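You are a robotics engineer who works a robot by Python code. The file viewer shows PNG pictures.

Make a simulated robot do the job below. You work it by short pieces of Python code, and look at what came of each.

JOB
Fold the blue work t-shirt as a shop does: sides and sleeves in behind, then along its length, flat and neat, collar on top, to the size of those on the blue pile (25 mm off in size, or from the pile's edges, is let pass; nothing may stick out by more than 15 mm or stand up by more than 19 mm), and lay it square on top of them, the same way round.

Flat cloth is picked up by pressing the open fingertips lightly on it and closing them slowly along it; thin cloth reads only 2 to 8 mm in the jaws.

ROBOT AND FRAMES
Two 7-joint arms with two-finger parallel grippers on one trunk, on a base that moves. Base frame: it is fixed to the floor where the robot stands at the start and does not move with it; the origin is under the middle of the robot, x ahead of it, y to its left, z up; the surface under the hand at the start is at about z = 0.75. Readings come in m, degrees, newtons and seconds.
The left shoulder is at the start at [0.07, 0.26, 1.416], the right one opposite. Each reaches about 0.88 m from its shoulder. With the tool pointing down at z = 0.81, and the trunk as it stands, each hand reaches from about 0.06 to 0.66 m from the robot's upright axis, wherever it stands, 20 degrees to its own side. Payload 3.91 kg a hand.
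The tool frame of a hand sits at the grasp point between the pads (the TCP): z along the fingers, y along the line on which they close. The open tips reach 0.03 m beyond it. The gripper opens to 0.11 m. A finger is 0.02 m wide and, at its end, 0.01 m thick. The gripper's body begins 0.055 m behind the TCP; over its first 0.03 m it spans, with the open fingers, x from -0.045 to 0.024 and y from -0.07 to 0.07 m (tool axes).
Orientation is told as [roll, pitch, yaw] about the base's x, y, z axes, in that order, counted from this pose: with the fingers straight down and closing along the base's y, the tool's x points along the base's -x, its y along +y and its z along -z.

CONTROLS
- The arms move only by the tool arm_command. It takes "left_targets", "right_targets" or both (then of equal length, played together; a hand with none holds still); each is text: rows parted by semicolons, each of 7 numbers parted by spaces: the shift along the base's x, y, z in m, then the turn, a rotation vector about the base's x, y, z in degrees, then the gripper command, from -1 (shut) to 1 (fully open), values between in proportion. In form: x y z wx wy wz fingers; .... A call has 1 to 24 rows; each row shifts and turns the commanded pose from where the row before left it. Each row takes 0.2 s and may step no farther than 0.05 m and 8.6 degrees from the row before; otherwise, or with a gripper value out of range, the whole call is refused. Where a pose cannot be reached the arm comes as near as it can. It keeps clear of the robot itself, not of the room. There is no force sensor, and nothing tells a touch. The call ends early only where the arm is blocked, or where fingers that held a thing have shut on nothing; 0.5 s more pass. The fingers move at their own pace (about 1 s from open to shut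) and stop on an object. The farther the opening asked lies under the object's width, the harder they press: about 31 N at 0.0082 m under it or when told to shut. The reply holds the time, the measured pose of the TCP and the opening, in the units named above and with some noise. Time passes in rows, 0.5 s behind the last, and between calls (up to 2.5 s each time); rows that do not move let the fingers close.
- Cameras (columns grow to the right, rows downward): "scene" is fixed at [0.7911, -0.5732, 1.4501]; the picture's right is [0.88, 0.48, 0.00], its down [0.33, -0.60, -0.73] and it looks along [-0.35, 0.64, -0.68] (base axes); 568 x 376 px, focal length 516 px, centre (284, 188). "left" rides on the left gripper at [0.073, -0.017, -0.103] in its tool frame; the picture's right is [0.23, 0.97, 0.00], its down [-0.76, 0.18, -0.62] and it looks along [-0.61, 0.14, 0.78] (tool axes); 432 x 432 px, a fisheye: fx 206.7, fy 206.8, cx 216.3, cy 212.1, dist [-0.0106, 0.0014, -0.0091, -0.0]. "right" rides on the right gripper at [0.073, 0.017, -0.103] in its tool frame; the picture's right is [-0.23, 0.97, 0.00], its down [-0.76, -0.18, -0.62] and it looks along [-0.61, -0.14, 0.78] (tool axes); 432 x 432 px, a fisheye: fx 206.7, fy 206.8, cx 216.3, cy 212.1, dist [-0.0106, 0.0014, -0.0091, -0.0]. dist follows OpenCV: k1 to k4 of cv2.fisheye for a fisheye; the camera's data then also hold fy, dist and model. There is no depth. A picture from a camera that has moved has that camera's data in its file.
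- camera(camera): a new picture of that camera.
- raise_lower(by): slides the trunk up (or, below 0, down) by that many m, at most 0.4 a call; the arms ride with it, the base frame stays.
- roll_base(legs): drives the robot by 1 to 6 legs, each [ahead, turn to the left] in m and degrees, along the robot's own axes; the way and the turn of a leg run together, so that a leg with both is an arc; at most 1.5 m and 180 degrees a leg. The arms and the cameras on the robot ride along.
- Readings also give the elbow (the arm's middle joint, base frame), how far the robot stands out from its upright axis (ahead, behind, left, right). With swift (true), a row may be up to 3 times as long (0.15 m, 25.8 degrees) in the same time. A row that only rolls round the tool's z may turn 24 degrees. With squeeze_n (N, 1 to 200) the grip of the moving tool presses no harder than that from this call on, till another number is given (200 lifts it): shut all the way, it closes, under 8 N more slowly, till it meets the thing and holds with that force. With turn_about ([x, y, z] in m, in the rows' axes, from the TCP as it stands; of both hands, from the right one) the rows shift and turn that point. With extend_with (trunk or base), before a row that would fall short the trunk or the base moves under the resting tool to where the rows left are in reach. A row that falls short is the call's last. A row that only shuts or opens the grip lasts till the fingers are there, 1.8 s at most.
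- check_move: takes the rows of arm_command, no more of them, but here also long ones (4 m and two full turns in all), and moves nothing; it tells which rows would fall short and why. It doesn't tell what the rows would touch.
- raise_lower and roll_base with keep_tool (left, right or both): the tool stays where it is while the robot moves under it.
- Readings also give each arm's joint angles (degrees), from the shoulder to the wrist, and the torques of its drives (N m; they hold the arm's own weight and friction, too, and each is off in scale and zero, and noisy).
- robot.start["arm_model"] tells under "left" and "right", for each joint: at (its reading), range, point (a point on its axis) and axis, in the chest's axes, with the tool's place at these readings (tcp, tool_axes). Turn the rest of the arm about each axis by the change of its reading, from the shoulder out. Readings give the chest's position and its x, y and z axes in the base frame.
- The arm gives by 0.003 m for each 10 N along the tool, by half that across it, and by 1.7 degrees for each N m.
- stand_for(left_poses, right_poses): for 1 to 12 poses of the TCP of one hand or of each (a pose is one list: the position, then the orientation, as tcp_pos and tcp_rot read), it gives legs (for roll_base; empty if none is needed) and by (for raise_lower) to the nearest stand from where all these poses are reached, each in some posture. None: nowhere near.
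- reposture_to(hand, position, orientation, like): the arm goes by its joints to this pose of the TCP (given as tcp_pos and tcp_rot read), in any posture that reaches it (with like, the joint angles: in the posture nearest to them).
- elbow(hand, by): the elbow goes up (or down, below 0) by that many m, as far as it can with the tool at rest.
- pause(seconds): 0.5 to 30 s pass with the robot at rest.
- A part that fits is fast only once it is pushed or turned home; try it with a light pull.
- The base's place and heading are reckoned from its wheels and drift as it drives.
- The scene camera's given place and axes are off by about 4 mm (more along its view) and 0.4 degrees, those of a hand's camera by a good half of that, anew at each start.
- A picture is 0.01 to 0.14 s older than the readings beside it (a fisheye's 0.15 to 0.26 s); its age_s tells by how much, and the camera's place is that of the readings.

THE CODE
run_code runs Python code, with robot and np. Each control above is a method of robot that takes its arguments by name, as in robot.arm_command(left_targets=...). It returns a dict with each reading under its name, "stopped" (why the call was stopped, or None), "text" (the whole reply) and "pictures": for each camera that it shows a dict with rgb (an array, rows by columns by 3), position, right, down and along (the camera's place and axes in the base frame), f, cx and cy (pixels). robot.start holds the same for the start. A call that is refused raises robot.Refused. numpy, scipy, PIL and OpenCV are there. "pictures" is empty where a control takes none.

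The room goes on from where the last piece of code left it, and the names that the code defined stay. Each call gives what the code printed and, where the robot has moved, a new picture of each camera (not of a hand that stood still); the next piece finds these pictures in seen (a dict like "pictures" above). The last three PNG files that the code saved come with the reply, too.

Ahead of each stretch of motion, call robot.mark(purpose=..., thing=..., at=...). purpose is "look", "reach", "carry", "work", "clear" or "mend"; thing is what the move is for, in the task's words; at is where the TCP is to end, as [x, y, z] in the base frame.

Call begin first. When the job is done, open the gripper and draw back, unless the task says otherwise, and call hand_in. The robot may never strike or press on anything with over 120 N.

Request:
begin()

```text
The code runs in /workdir/runs/start0.
clock: 0.0
left_tcp_pos: [0.6287, 0.1162, 1.0612]
left_tcp_rot: [0.0, 0.0, -0.1]
left_opening: 0.1099
left_joint angles: [41.7, -10.6, -7.6, 70.2, -6.9, -113.1, 19.0]
left_joint torques: [15.62, -2.71, 0.2, 9.02, 0.4, 0.16, -0.01]
left_elbow: [0.34, 0.187, 1.159]
right_tcp_pos: [0.5301, -0.3607, 1.0288]
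right_tcp_rot: [0.1, 0.0, 0.0]
right_opening: 0.1099
right_joint angles: [83.8, 43.9, -105.1, 88.9, -70.4, -4.1, 134.9]
right_joint torques: [29.6, 0.55, 6.11, -0.7, 0.25, 0.16, 0.28]
right_elbow: [0.361, -0.501, 1.376]
trunk travel left (down, up): [-0.926, 0.014]
robot x, y, heading: [-0.0047, -0.0002, -0.0]
stands out: [0.68, 0.28, 0.33, 0.58]
chest position: [0.0003, -0.0002, 1.4156]
chest axes: [[1.0, 0.0, -0.0002], [0.0, 1.0, 0.0002], [0.0002, -0.0002, 1.0]]
at 0 s; pictures: scene, right, left
```

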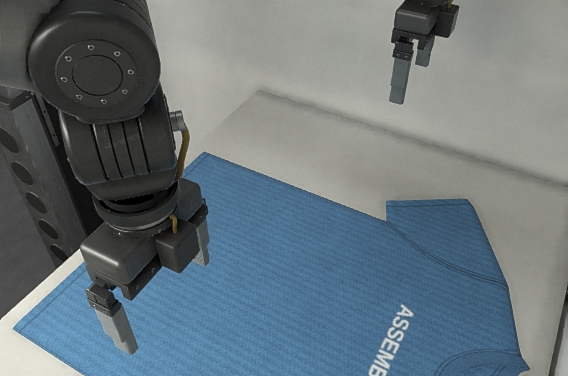

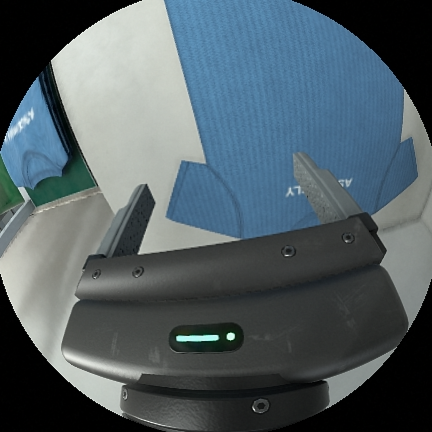

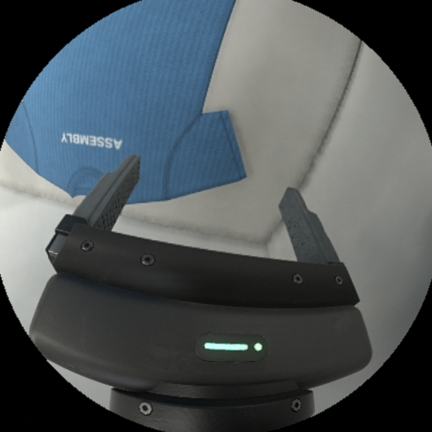

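```python
import numpy as np, cv2
from PIL import Image
s=robot.start
print(s.keys())
for k,p in s['pictures'].items():
    print(k,{a:(b if a!='rgb' else b.shape) for a,b in p.items()})
print(s['arm_model'])
print(s['text'])
for k,p in s['pictures'].items():
    Image.fromarray(p['rgb']).resize((p['rgb'].shape[1]*3,p['rgb'].shape[0]*3),Image.LANCZOS).save(f'{k}0.png')
```

```text
dict_keys(['stopped', 'text', 'clock', 'left_tcp_pos', 'left_tcp_rot', 'left_opening', 'left_joint angles', 'left_joint torques', 'left_elbow', 'right_tcp_pos', 'right_tcp_rot', 'right_opening', 'right_joint angles', 'right_joint torques', 'right_elbow', 'trunk travel left (down, up)', 'robot x, y, heading', 'stands out', 'chest position', 'chest axes', 'pictures', 'arm_model'])
scene {'position': array([ 0.7911, -0.5732,  1.4501]), 'right': array([0.8773, 0.48  , 0.    ]), 'down': array([ 0.3259, -0.5957, -0.7341]), 'along': array([-0.3523,  0.644 , -0.679 ]), 'f': 516.5, 'cx': 284.0, 'cy': 188.0, 'age_s': 0.091, 'rgb': (376, 568, 3)}
right {'position': array([ 0.4567, -0.3431,  1.1311]), 'right': array([0.2281, 0.9737, 0.0011]), 'down': array([ 0.7621, -0.1792,  0.6222]), 'along': array([ 0.606 , -0.1411, -0.7828]), 'f': 206.7, 'cx': 216.3, 'cy': 212.1, 'fy': 206.8, 'dist': array([-0.0106,  0.0014, -0.0091, -0.    ]), 'model': 'fisheye', 'age_s': 0.173, 'rgb': (432, 432, 3)}
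left {'position': array([0.5555, 0.0994, 1.1643]), 'right': array([-2.260e-01,  9.741e-01, -1.000e-04]), 'down': array([0.7622, 0.1769, 0.6226]), 'along': array([ 0.6065,  0.1406, -0.7825]), 'f': 206.7, 'cx': 216.3, 'cy': 212.1, 'fy': 206.8, 'dist': array([-0.0106,  0.0014, -0.0091, -0.    ]), 'model': 'fisheye', 'age_s': 0.166, 'rgb': (432, 432, 3)}
{'left': {'at': [41.74, -10.58, -7.58, 70.18, -6.93, -113.05, 19.02], 'range': [[-66.0, 170.0], [-23.0, 147.0], [-147.0, 147.0], [2.0, 144.0], [-84.0, 84.0], [-115.0, 115.0], [-172.0, 172.0]], 'point': [[0.0697, 0.188, 0.0001], [0.0697, 0.2604, 0.0], [0.144, 0.2395, -0.0832], [0.3399, 0.1868, -0.2564], [0.5608, 0.1401, -0.1946], [0.6282, 0.1168, -0.1642], [0.6282, 0.1167, -0.2192]], 'axis': [[0.0, -1.0, 0.0002], [0.746, 0.0001, 0.6659], [-0.6546, 0.1838, 0.7333], [-0.2197, -0.9744, 0.0481], [-0.3705, 0.129, 0.9198], [-0.327, -0.945, 0.0008], [-0.0004, 0.001, 1.0]], 'slides': [False, False, False, False, False, False, False], 'tcp': [0.6283, 0.1166, -0.3542], 'tool_axes': [[-1.0, 0.0012, -0.0004], [0.0012, 1.0, -0.001], [0.0004, -0.001, -1.0]]}, 'right': {'at': [83.78, 43.9, -105.11, 88.85, -70.45, -4.06, 134.89], 'range': [[-66.0, 170.0], [-23.0, 147.0], [-147.0, 147.0], [2.0, 144.0], [-84.0, 84.0], [-115.0, 115.0], [-172.0, 172.0]], 'point': [[0.0697, -0.1876, 0.0001], [0.0697, -0.2599, 0.0001], [0.151, -0.3386, -0.0087], [0.3605, -0.5007, -0.0396], [0.5336, -0.3645, -0.1191], [0.5297, -0.3605, -0.1964], [0.5297, -0.3605, -0.2514]], 'axis': [[0.0, -1.0, 0.0002], [-0.1081, -0.0002, -0.9941], [0.7163, -0.6934, -0.0778], [0.2841, 0.188, 0.9402], [0.7034, -0.7072, -0.0712], [0.709, 0.7052, 0.0007], [0.0003, 0.0008, -1.0]], 'slides': [False, False, False, False, False, False, False], 'tcp': [0.5297, -0.3604, -0.3864], 'tool_axes':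 [[-1.0, 0.0008, -0.0003], [0.0008, 1.0, 0.0008], [0.0003, 0.0008, -1.0]]}}
clock: 0.0
left_tcp_pos: [0.6287, 0.1162, 1.0612]
left_tcp_rot: [0.0, 0.0, -0.1]
left_opening: 0.1099
left_joint angles: [41.7, -10.6, -7.6, 70.2, -6.9, -113.1, 19.0]
left_joint torques: [15.62, -2.71, 0.2, 9.02, 0.4, 0.16, -0.01]
left_elbow: [0.34, 0.187, 1.159]
right_tcp_pos: [0.5301, -0.3607, 1.0288]
right_tcp_rot: [0.1, 0.0, 0.0]
right_opening: 0.1099
right_joint angles: [83.8, 43.9, -105.1, 88.9, -70.4, -4.1, 134.9]
right_joint torques: [29.6, 0.55, 6.11, -0.7, 0.25, 0.16, 0.28]
right_elbow: [0.361, -0.501, 1.376]
trunk travel left (down, up): [-0.926, 0.014]
robot x, y, heading: [-0.0047, -0.0002, -0.0]
stands out: [0.68, 0.28, 0.33, 0.58]
chest position: [0.0003, -0.0002, 1.4156]
chest axes: [[1.0, 0.0, -0.0002], [0.0, 1.0, 0.0002], [0.0002, -0.0002, 1.0]]
at 0 s; pictures: scene0.png, right0.png, left0.png
```

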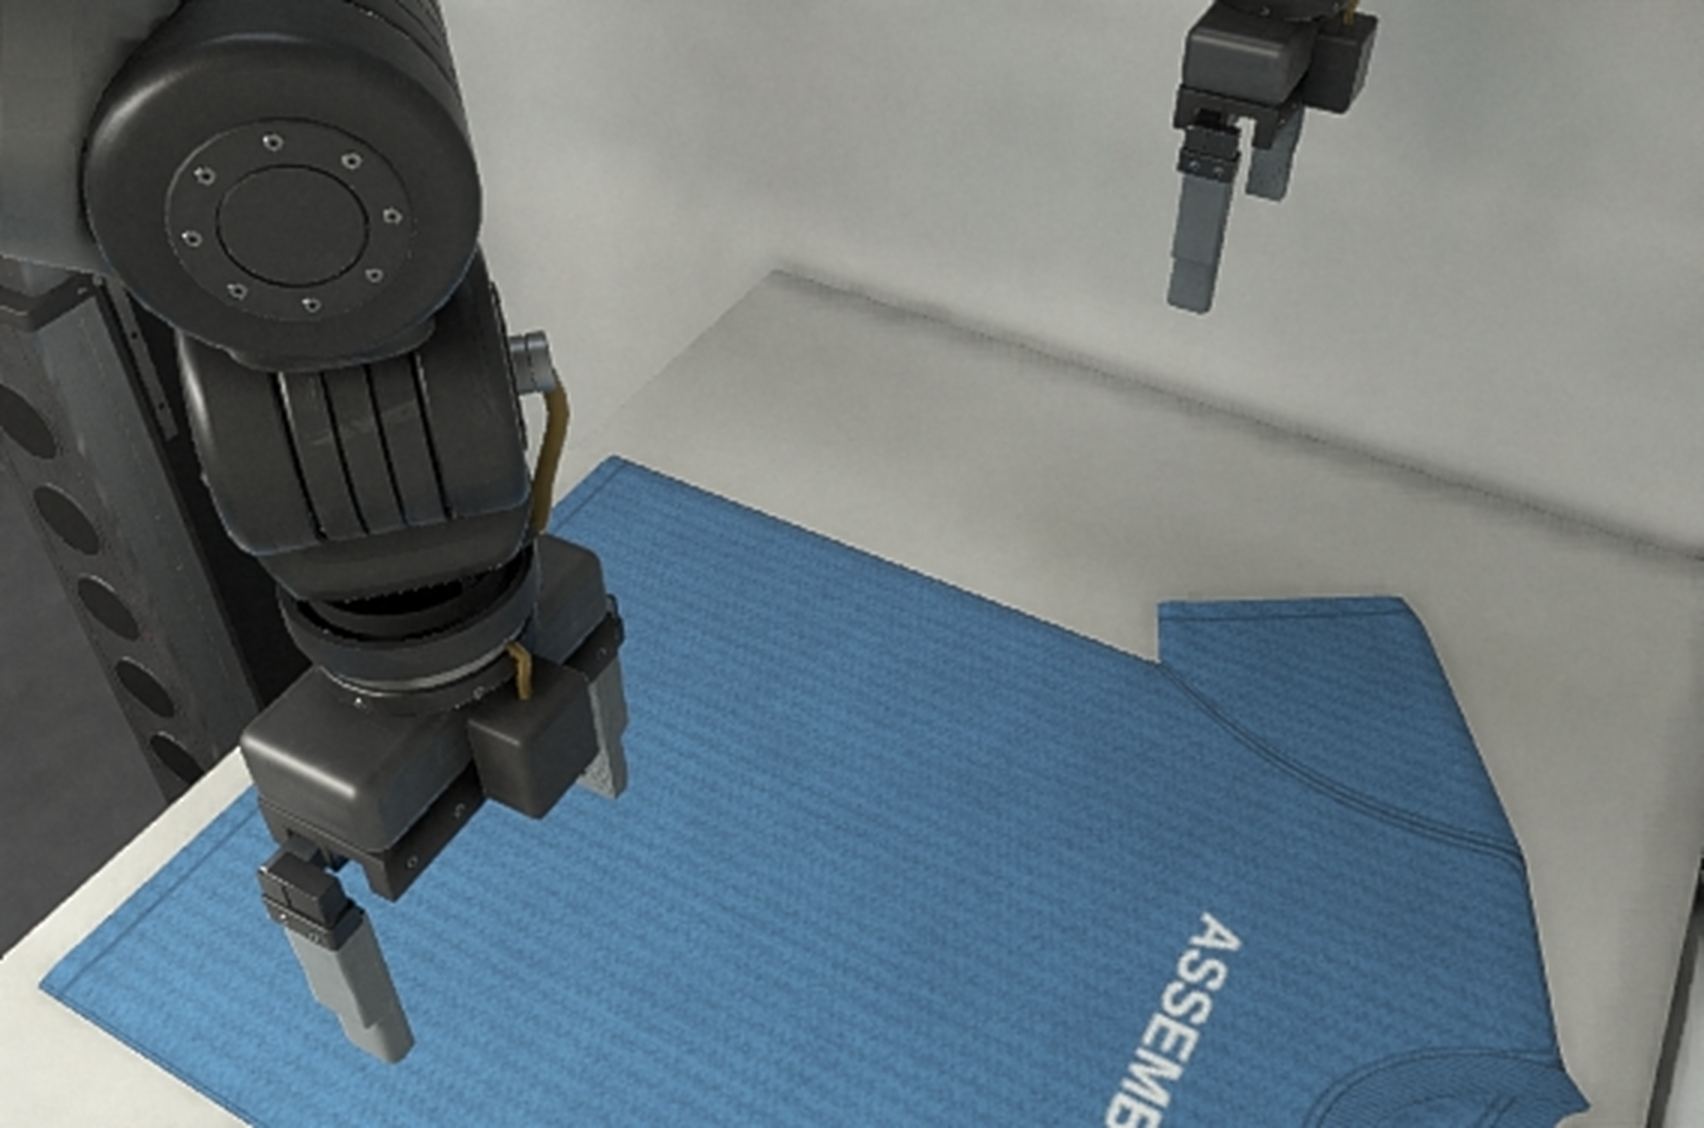

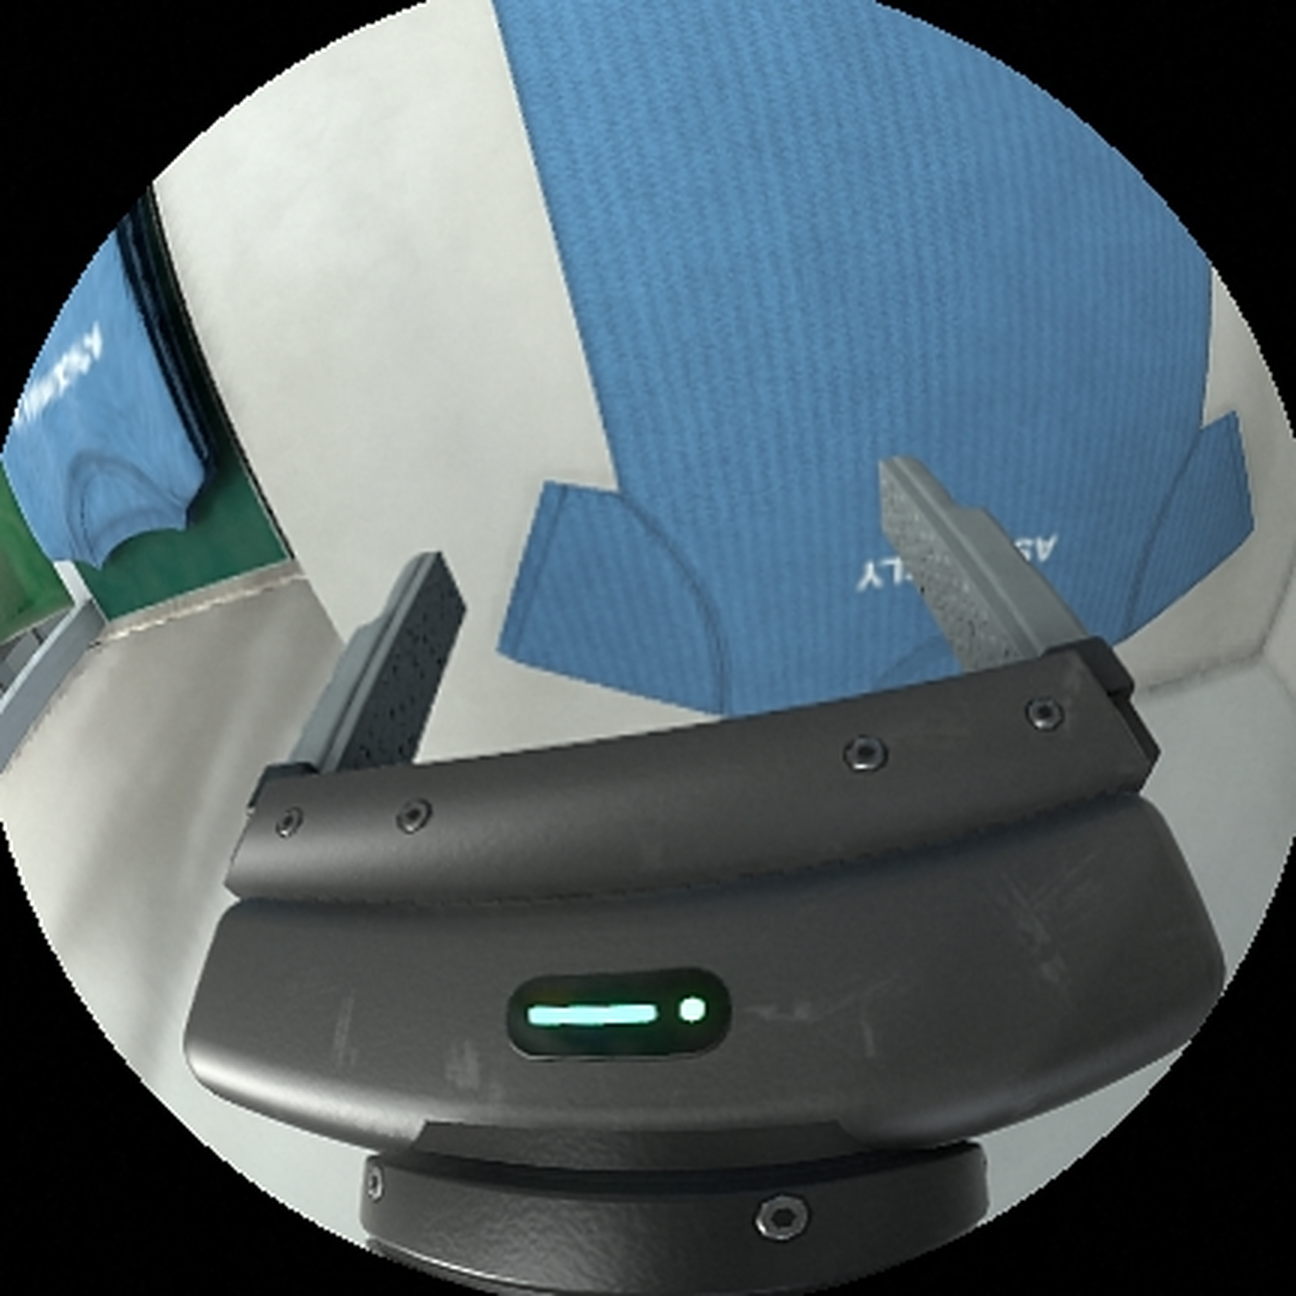

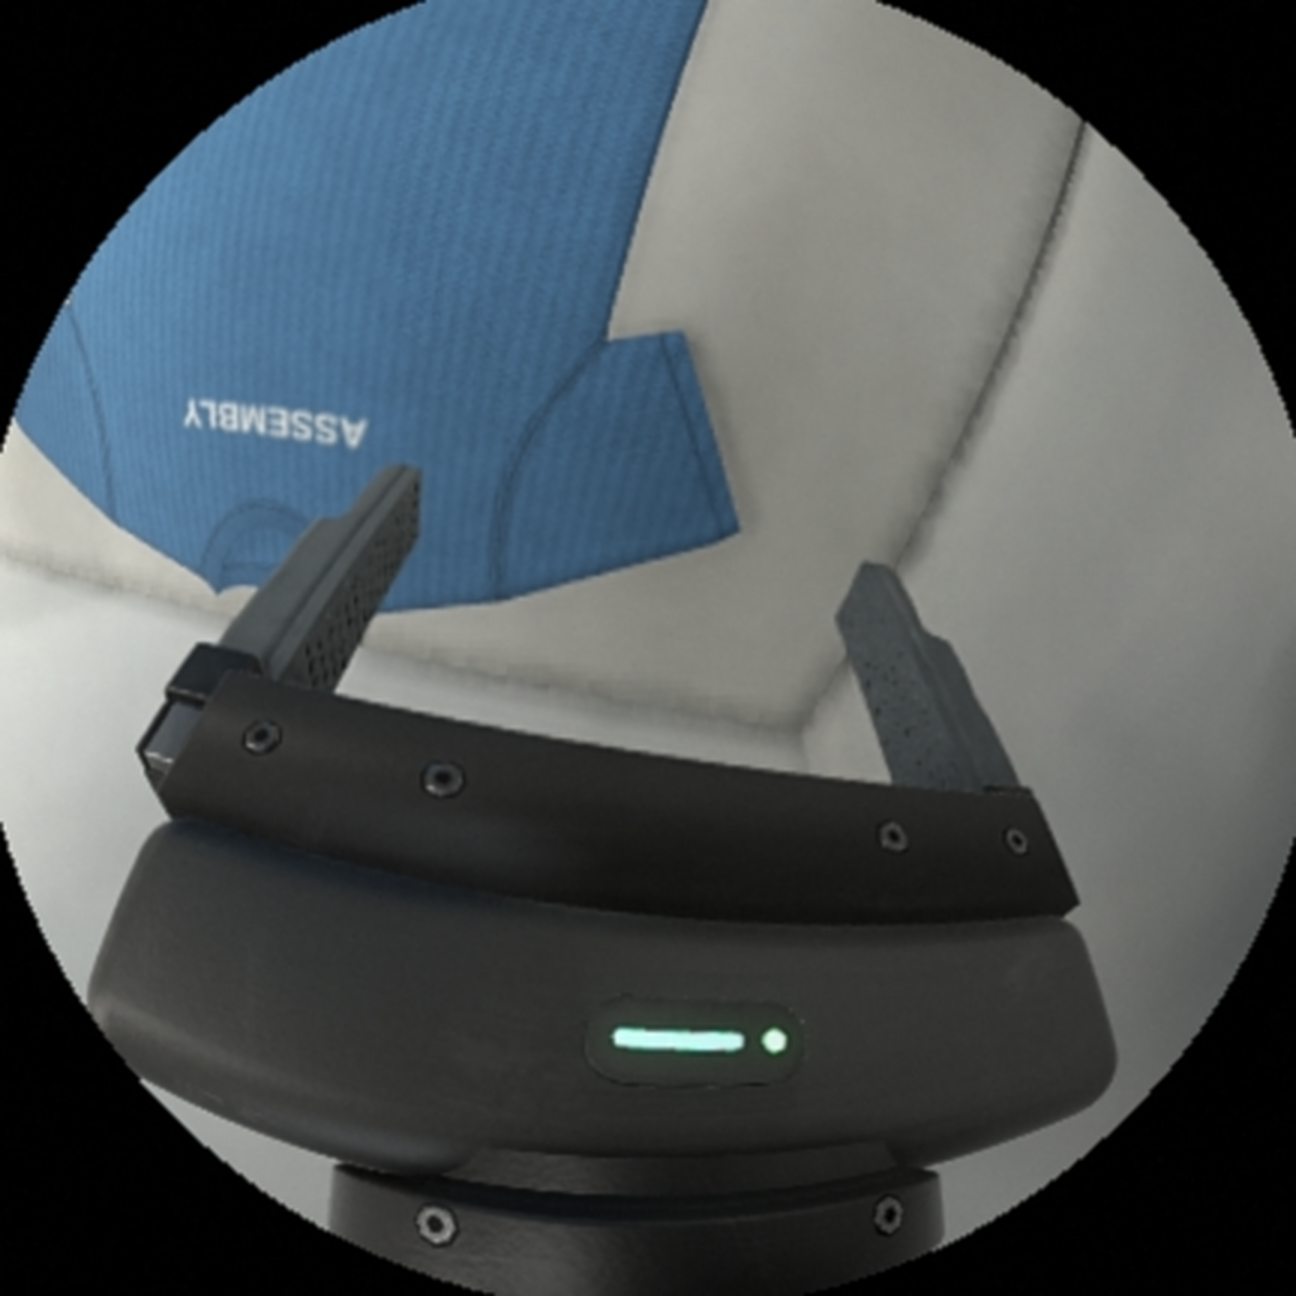

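```python
def project(p,P):
    P=np.asarray(P,float)
    d=P-np.asarray(p['position'])
    x=d@np.asarray(p['right']);y=d@np.asarray(p['down']);z=d@np.asarray(p['along'])
    if p.get('model')=='fisheye':
        r=np.hypot(x,y);th=np.arctan2(r,z);k=p['dist']
        td=th*(1+k[0]*th**2+k[1]*th**4+k[2]*th**6+k[3]*th**8)
        sc=td/np.maximum(r,1e-9)
        u=p['f']*x*sc+p['cx'];v=p['fy']*y*sc+p['cy']
        bad=th>1.25
    else:
        u=p['f']*x/z+p['cx'];v=p['f']*y/z+p['cy'];bad=z<=0
    u=np.where(bad,-1000,u);v=np.where(bad,-1000,v)
    return u,v
def ray(p,u,v):
    if p.get('model')=='fisheye':
        a=(u-p['cx'])/p['f'];b=(v-p['cy'])/p['fy'];td=np.hypot(a,b);k=p['dist'];th=td
        for i in range(30): th=td/(1+k[0]*th**2+k[1]*th**4+k[2]*th**6+k[3]*th**8)
        d=np.array([a/td*np.sin(th),b/td*np.sin(th),np.cos(th)])
    else:
        d=np.array([(u-p['cx'])/p['f'],(v-p['cy'])/p['f'],1.])
    d=d[0]*np.asarray(p['right'])+d[1]*np.asarray(p['down'])+d[2]*np.asarray(p['along'])
    return d/np.linalg.norm(d)
def onz(p,u,v,z=0.75):
    d=ray(p,u,v);o=np.asarray(p['position']);return o+d*(z-o[2])/d[2]
def tri(obs):
    A=np.zeros((3,3));b=np.zeros(3)
    for p,u,v in obs:
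        d=ray(p,u,v);M=np.eye(3)-np.outer(d,d);A+=M;b+=M@np.asarray(p['position'])
    X=np.linalg.solve(A,b)
    return X,[float(np.linalg.norm(np.cross(X-np.asarray(p['position']),ray(p,u,v)))) for p,u,v in obs]
def ortho(p,xr=(0.1,1.2),yr=(-1.1,0.5),z=0.75,res=0.001,grid=0.1,draw=True):
    xs=np.arange(xr[1],xr[0],-res);ys=np.arange(yr[1],yr[0],-res)
    Y,X=np.meshgrid(ys,xs);P=np.stack([X,Y,np.full_like(X,z)],-1)
    u,v=project(p,P)
    im=cv2.remap(p['rgb'],u.astype(np.float32),v.astype(np.float32),cv2.INTER_CUBIC)
    if draw:
        ov=im.copy()
        for x in np.arange(np.ceil(xr[0]/grid-1e-6)*grid,xr[1],grid):
            r=int(round((xr[1]-x)/res));cv2.line(ov,(0,r),(im.shape[1],r),(255,255,0),1)
        for y in np.arange(np.ceil(yr[0]/grid-1e-6)*grid,yr[1],grid):
            c=int(round((yr[1]-y)/res));cv2.line(ov,(c,0),(c,im.shape[0]),(255,255,0),1)
        im=cv2.addWeighted(im,0.65,ov,0.35,0)
        for x in np.arange(np.ceil(xr[0]/grid-1e-6)*grid,xr[1],grid):
            r=int(round((xr[1]-x)/res));cv2.putText(im,f'{x:.2f}',(2,r-3),0,0.45,(255,60,60),1)
        for y in np.arange(np.ceil(yr[0]/grid-1e-6)*grid,yr[1],grid):
            c=int(round((yr[1]-y)/res));cv2.putText(im,f'{y:.2f}',(c+2,12),0,0.45,(255,60,60),1)
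    return im
def save(im,n): Image.fromarray(im).save(n)
P0=s['pictures']
for k in P0: save(ortho(P0[k],xr=(0.1,1.3),yr=(-1.3,0.5),res=0.0013),f'o_{k}.png')
print(tri([(P0['scene'],1160/3,603/3),(P0['left'],683/3,331/3),(P0['right'],1236/3,410/3)]))
print(tri([(P0['scene'],1408/3,598/3),(P0['left'],739/3,530/3),(P0['right'],1254/3,528/3)]))
print(tri([(P0['scene'],1160/3,664/3),(P0['left'],608/3,340/3),(P0['right'],1201/3,430/3)]))
```

```text
(array([0.62102996, 0.13901571, 0.76078925]), [0.0037766252096861613, 0.0021114455988470392, 0.0034136845339278674])
(array([0.75619545, 0.21955319, 0.75826419]), [0.006498452151326948, 0.004353845988367686, 0.005788507590323287])
(array([0.63963806, 0.092868  , 0.75640471]), [0.0031231216505737723, 0.001473812724519893, 0.001999575334153645])
at 0 s; pictures: o_scene.png, o_right.png, o_left.png
```

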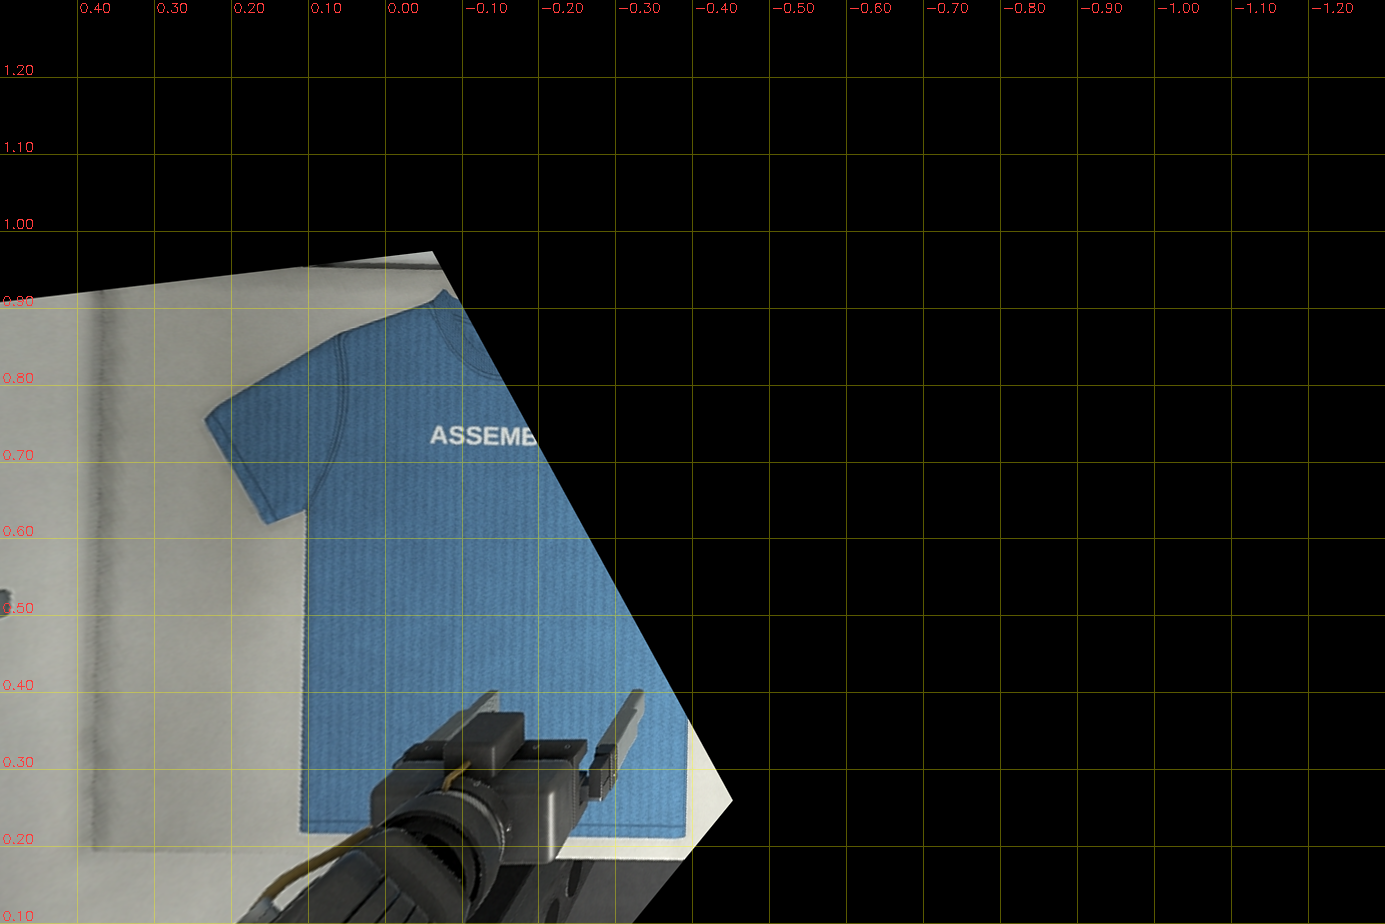

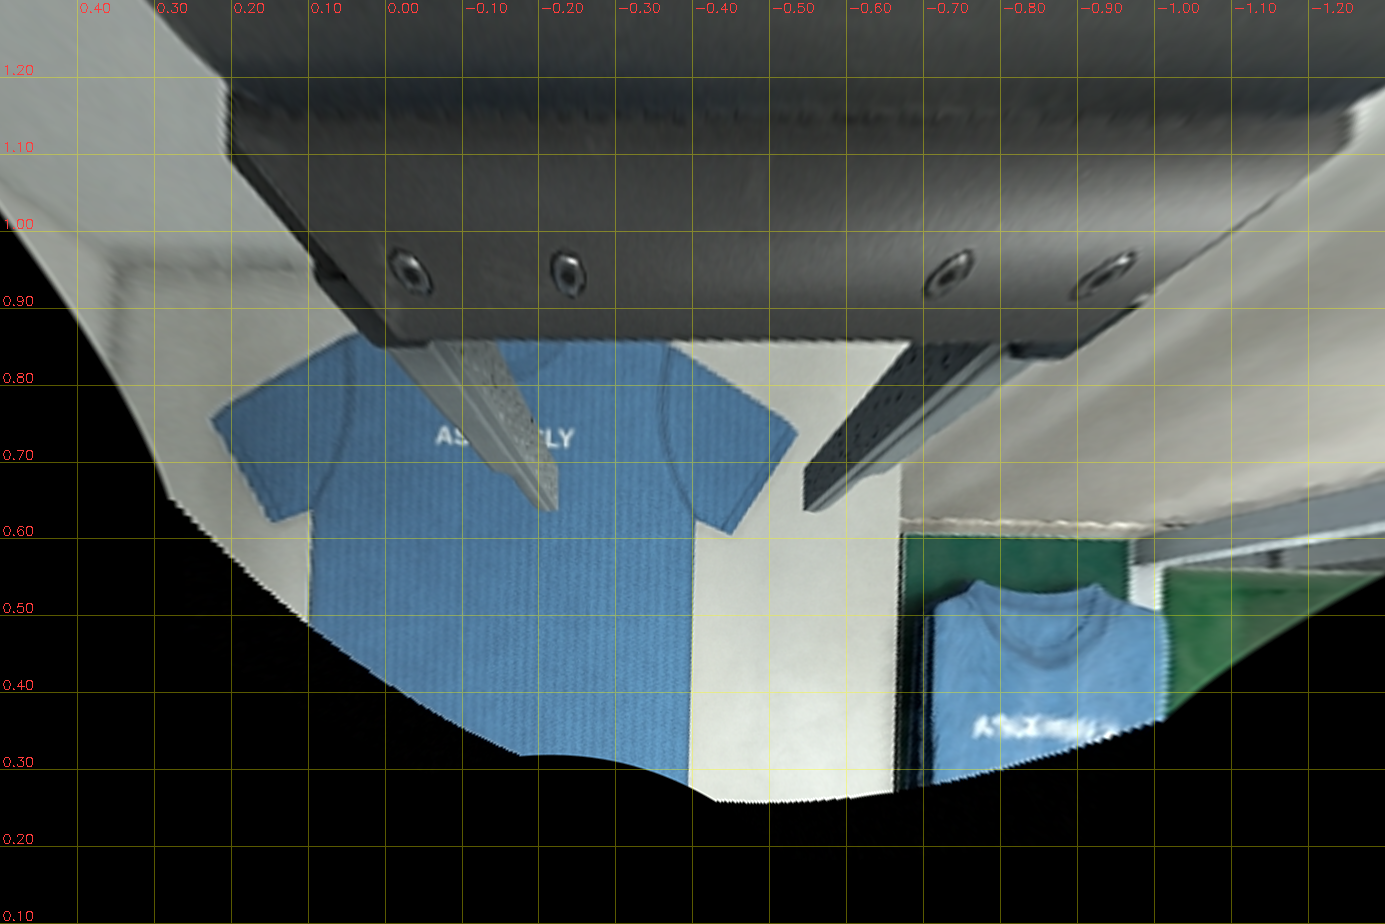

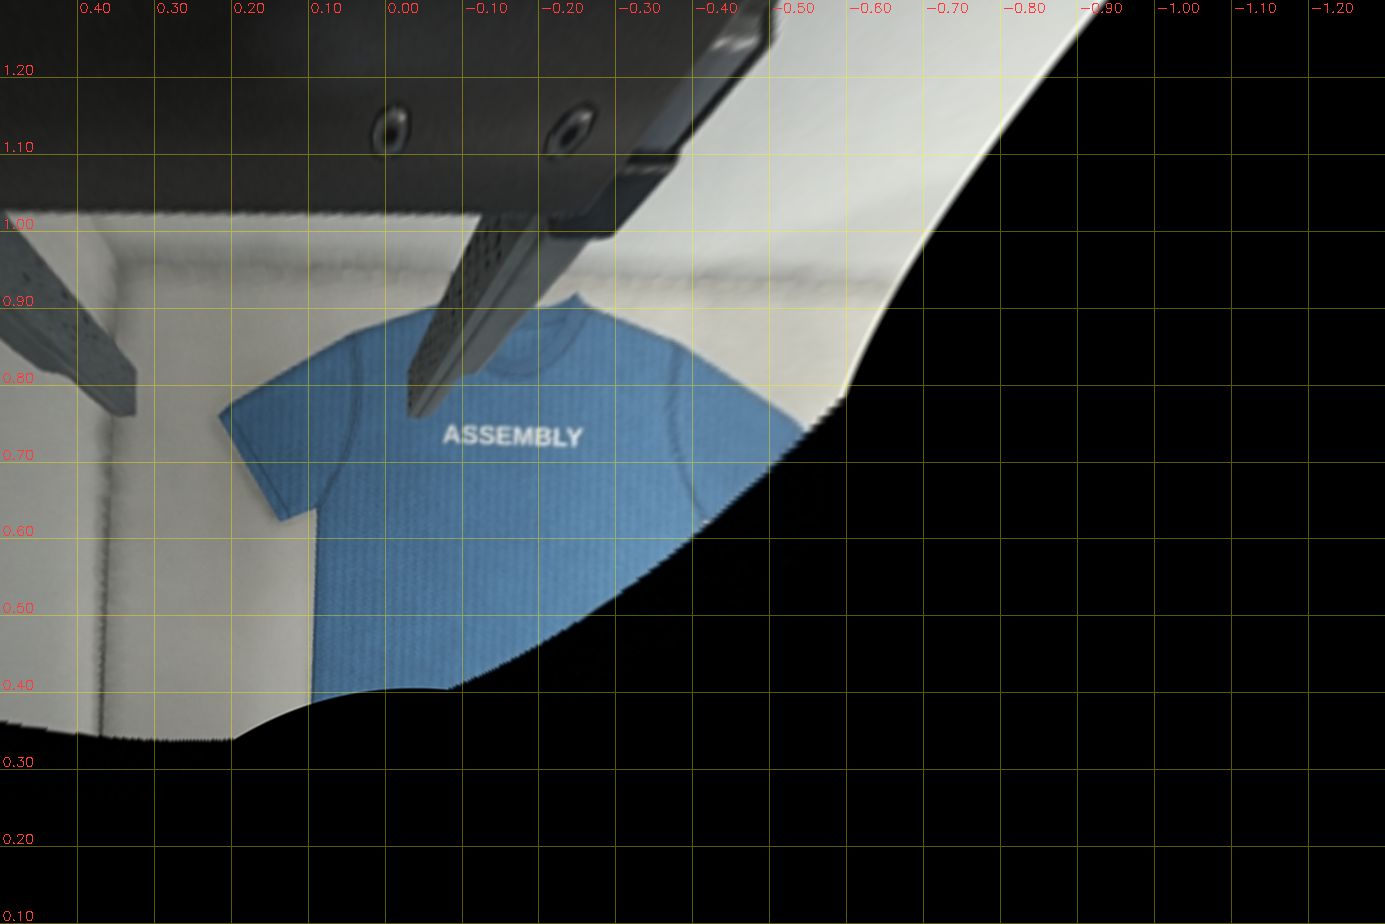

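```python
from scipy.spatial.transform import Rotation as Rot, Slerp
R0=np.diag([-1.,1,-1])
def rpy2R(r): return Rot.from_euler('xyz',r,degrees=True)
last=dict(s)
def pose(h,r=None):
    r=r or last
    return np.array(r[h+'_tcp_pos'],float),rpy2R(r[h+'_tcp_rot'])
def rows_from(p0,R_0,seq):
    out=[];p,R=p0,R_0
    for (q,Q,g) in seq:
        d=np.asarray(q)-p;w=(Q*R.inv()).as_rotvec(degrees=True)
        out.append(' '.join(f'{a:.5f}' for a in d)+' '+' '.join(f'{a:.3f}' for a in w)+f' {g:.3f}')
        p,R=np.asarray(q),Q
    return '; '.join(out)
def line(p0,R_0,p1,R_1,n,g0,g1=None,ease=True):
    g1=g0 if g1 is None else g1
    sl=Slerp([0,1],Rot.concatenate([R_0,R_1]));seq=[]
    for i in range(1,n+1):
        t=i/n
        if ease: t=0.5*t+0.5*(3*t*t-2*t**3)
        seq.append((np.asarray(p0)*(1-t)+np.asarray(p1)*t,sl(t),g0+(g1-g0)*t))
    return seq
def show(r):
    print('stopped',r.get('stopped'))
    for k in ['clock','left_tcp_pos','left_tcp_rot','left_opening','left_elbow','left_joint angles','right_tcp_pos','right_tcp_rot','right_opening','right_elbow','right_joint angles','chest position','robot x, y, heading','stands out']:
        if k in r: print(' ',k,r[k])
p,R=pose('right')
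seq=line(p,R,[0.38,-0.55,1.12],rpy2R([0,0,-70]),11,1)
print(robot.check_move(right_targets=rows_from(p,R,seq))['text'])
im=P0['right']['rgb'][40:280,0:130]
save(cv2.resize(im,None,fx=5,fy=5,interpolation=cv2.INTER_CUBIC),'z.png')
```

```text
right hand would fall short: row 8, 9, 10, 11 (row 8: joint 5, 7 at its end (1 is at the shoulder); short by 0.017 m and 5.0 degrees; another posture of the arm reaches the last pose; with extend_with the robot looks for a place from which the rows are in reach)
at 0 s; pictures: scene, z.png
```

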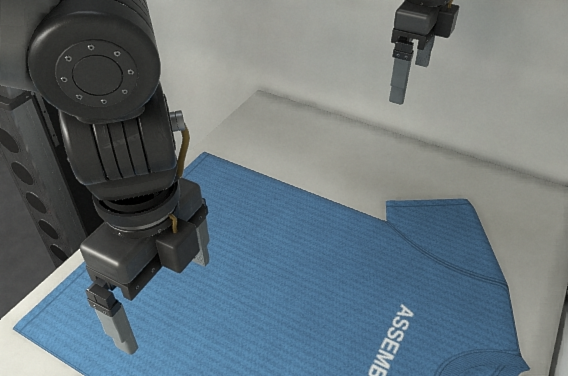

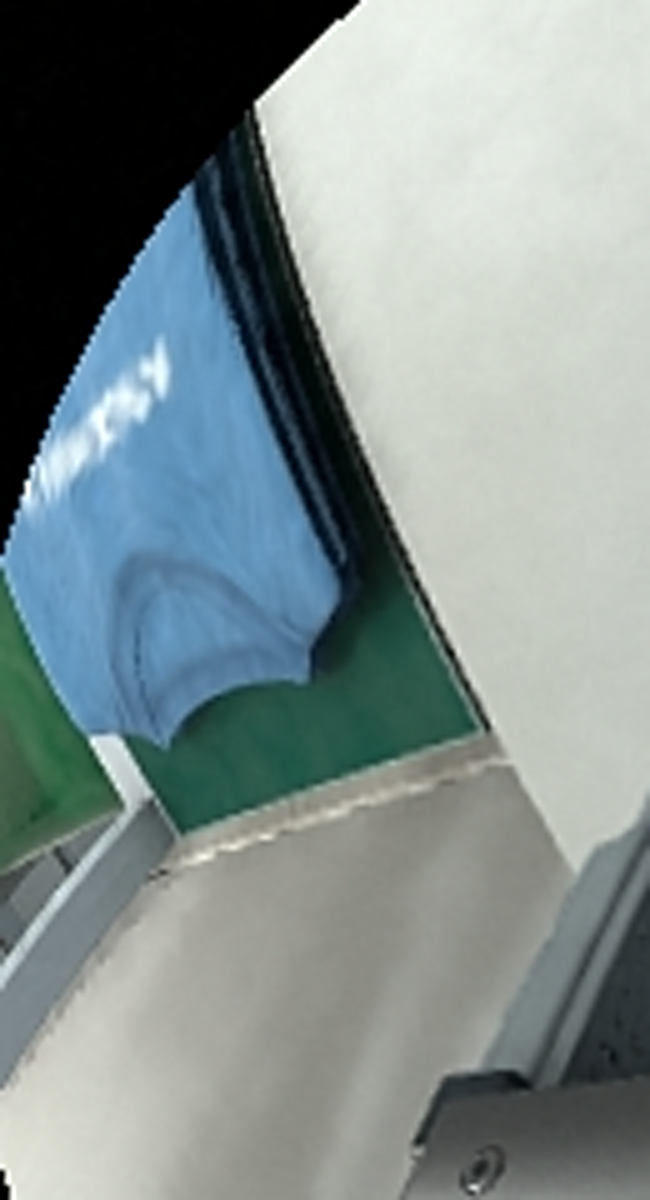

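```python
AM=s['arm_model']
def fk(h,q,full=False):
    m=AM[h];T=np.eye(4);pts=[];axs=[]
    for i in range(7):
        a=np.array(m['axis'][i]);a=a/np.linalg.norm(a);p=np.array(m['point'][i])
        pts.append(T[:3,:3]@p+T[:3,3]);axs.append(T[:3,:3]@a)
        th=np.radians(q[i]-m['at'][i]);K=np.array([[0,-a[2],a[1]],[a[2],0,-a[0]],[-a[1],a[0],0]])
        R=np.eye(3)+np.sin(th)*K+(1-np.cos(th))*K@K
        E=np.eye(4);E[:3,:3]=R;E[:3,3]=p-R@p;T=T@E
    tcp=T[:3,:3]@np.array(m['tcp'])+T[:3,3];Rt=T[:3,:3]@np.array(m['tool_axes']).T
    return (tcp,Rt,np.array(pts),np.array(axs)) if full else (tcp,Rt)
def ik(h,p,R,q0,it=60,center=0.02):
    # p in chest frame, R = Rot counted from the down pose
    lo,hi=np.array(AM[h]['range']).T;q=np.array(q0,float);Rg=R.as_matrix()@R0
    mid=(lo+hi)/2;hw=(hi-lo)/2
    for k in range(it):
        t,Rt,pts,axs=fk(h,q,True)
        e=np.r_[p-t,0.3*Rot.from_matrix(Rg@Rt.T).as_rotvec()]
        J=np.vstack([np.cross(axs,t-pts).T,0.3*axs.T])
        free=np.ones(7)
        for _ in range(3):
            Jf=J*free;Jp=Jf.T@np.linalg.inv(Jf@Jf.T+1e-4*np.eye(6))
            z=-center*((q-mid)/hw)**5*10*(k<it-8)
            dq=np.degrees(Jp@e+free*((np.eye(7)-Jp@Jf)@z))
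            hit=((q+dq>hi-1)&(dq>0)&(q>hi-1.5))|((q+dq<lo+1)&(dq<0)&(q<lo+1.5))
            if not hit.any(): break
            free[hit]=0
        dq*=min(1,15/max(1e-9,abs(dq).max()));q=np.clip(q+dq,lo+1,hi-1)
    t,Rt,pts,axs=fk(h,q,True)
    return q,np.linalg.norm(p-t),np.degrees(np.linalg.norm(Rot.from_matrix(Rg@Rt.T).as_rotvec())),pts
def iks(h,p,R,chest=(0,0,1.4156),head=0,n=12,seed=0):
    rng=np.random.default_rng(seed);lo,hi=np.array(AM[h]['range']).T
    H=Rot.from_euler('z',head,degrees=True)
    pc=H.inv().apply(np.array(p)-np.array(chest));Rc=H.inv()*R;res=[]
    for i in range(n):
        q,e,a,pts=ik(h,pc,Rc,lo+(hi-lo)*(0.15+0.7*rng.random(7)))
        if e<0.002 and a<1: res.append((q.round(0),(H.apply(pts[3])+chest).round(2),round(min((q-lo).min(),(hi-q).min()))))
    return res
for r in iks('right',[0.38,-0.55,1.12],rpy2R([0,0,-60])): print(r)
print()
for r in iks('right',[0.45,-0.3,0.8],rpy2R([0,0,0])): print(r)
print()
for r in iks('left',[0.45,0.0,0.8],rpy2R([0,0,0])): print(r)
```

```text
(array([ 102.,    8.,  111.,  110.,   65.,    4., -146.]), array([ 0.43, -0.34,  1.48]), 19)
(array([ -40.,  132.,  -14.,  112.,  -24.,   11., -170.]), array([ 0.25, -0.54,  1.59]), 2)
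(array([ -39.,  130.,  -12.,  112.,  -27.,   11., -170.]), array([ 0.24, -0.55,  1.58]), 2)
(array([ 102.,    8.,  111.,  110.,   65.,    4., -146.]), array([ 0.43, -0.34,  1.48]), 19)

(array([ 43.,  34., -78.,  71., -59., -29., 115.]), array([ 0.3 , -0.45,  1.18]), 25)
(array([  61.,  -22.,  119.,   74.,   46.,  -16., -143.]), array([ 0.38, -0.15,  1.23]), 1)
(array([ 11.,  -4.,   4.,  74.,  45., -83., -49.]), array([ 0.17, -0.23,  1.05]), 19)
(array([ 13.,  -7.,   7.,  72.,  55., -80., -60.]), array([ 0.18, -0.22,  1.06]), 16)

(array([ 34.,  -5., -54.,  47., -57., -61., 103.]), array([0.3 , 0.2 , 1.12]), 18)
(array([ 16., -13., -32.,  60.,  11., -80.,  24.]), array([0.2 , 0.16, 1.07]), 10)
(array([ 16., -14., -32.,  59.,  17., -80.,  18.]), array([0.2 , 0.15, 1.07]), 9)
at 0 s; pictures: none, as the robot has not moved
```

```python
p,R=pose('right')
for tp,tr in [([0.25,-0.62,1.10],[0,0,-10]),([0.25,-0.62,1.08],[0,0,-20]),([0.27,-0.64,1.06],[0,5,-20]),([0.27,-0.64,1.08],[0,5,-30])]:
    seq=line(p,R,tp,rpy2R(tr),11,1)
    print(tp,tr,robot.check_move(right_targets=rows_from(p,R,seq))['text'])
    q,e,a,pts=ik('right',np.array(tp)-[0,0,1.4156],rpy2R(tr),AM['right']['at']);print(q.round(),e,a,pts[3]+[0,0,1.4156])
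import os,shutil,importlib.util
print(os.cpu_count(),shutil.which('gcc'),shutil.which('cc'),importlib.util.find_spec('numba'))
```

```text
[0.25, -0.62, 1.1] [0, 0, -10] every row is in reach
[ 36. 104. -63. 114. -62.   0. 113.] 4.308824046522781e-16 1.5740162252701825e-14 [ 0.04326611 -0.63368838  1.47662096]
[0.25, -0.62, 1.08] [0, 0, -20] every row is in reach
[ 42. 102. -70. 112. -62.  -2. 122.] 4.335559509131367e-16 1.1213165471381826e-14 [ 0.04506979 -0.63627415  1.45886413]
[0.27, -0.64, 1.06] [0, 5, -20] every row is in reach
[ 49.  94. -73. 100. -71.   1. 116.] 2.2887833992611187e-16 3.2123427365054164e-14 [ 0.07763675 -0.63942314  1.4207481 ]
[0.27, -0.64, 1.08] [0, 5, -30] every row is in reach
[ 46.  96. -67. 101. -73.   3. 126.] 2.7194799110210365e-16 1.0318200558054036e-14 [ 0.07155563 -0.63923279  1.43086047]
2 None None None
at 0 s; pictures: scene
```

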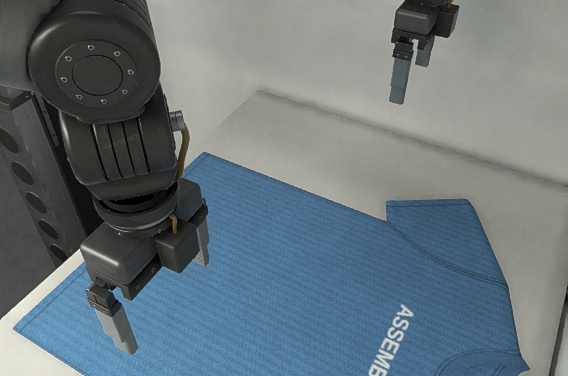

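```python
robot.mark(purpose='look',thing='the blue pile',at=[0.25,-0.62,1.08])
p,R=pose('right')
seq=line(p,R,[0.25,-0.62,1.08],rpy2R([0,0,-20]),12,1)
last=robot.arm_command(right_targets=rows_from(p,R,seq));show(last)
P1=robot.camera(camera='right')['pictures']['right']
def big(p,n,f=3): save(cv2.resize(p['rgb'],None,fx=f,fy=f,interpolation=cv2.INTER_CUBIC),n)
big(P1,'r1.png')
save(ortho(P1,xr=(-0.2,0.9),yr=(-1.4,0.1),res=0.001),'o1.png')
```

```text
stopped None
  clock 3.0
  left_tcp_pos [0.6288, 0.1159, 1.0611]
  left_tcp_rot [0.0, 0.0, -0.1]
  left_opening 0.1099
  left_elbow [0.34, 0.187, 1.16]
  left_joint angles [41.8, -10.6, -7.6, 70.0, -6.9, -112.9, 19.0]
  right_tcp_pos [0.2495, -0.6206, 1.0796]
  right_tcp_rot [0.0, -0.2, -19.9]
  right_opening 0.1099
  right_elbow [0.024, -0.637, 1.409]
  right_joint angles [88.8, 101.4, -104.6, 111.1, -74.9, -5.5, 118.7]
  chest position [0.0001, -0.0004, 1.4162]
  robot x, y, heading [-0.0047, -0.0002, -0.0]
  stands out [0.68, 0.28, 0.33, 0.7]
at 3 s; pictures: scene, right, r1.png, o1.png
```

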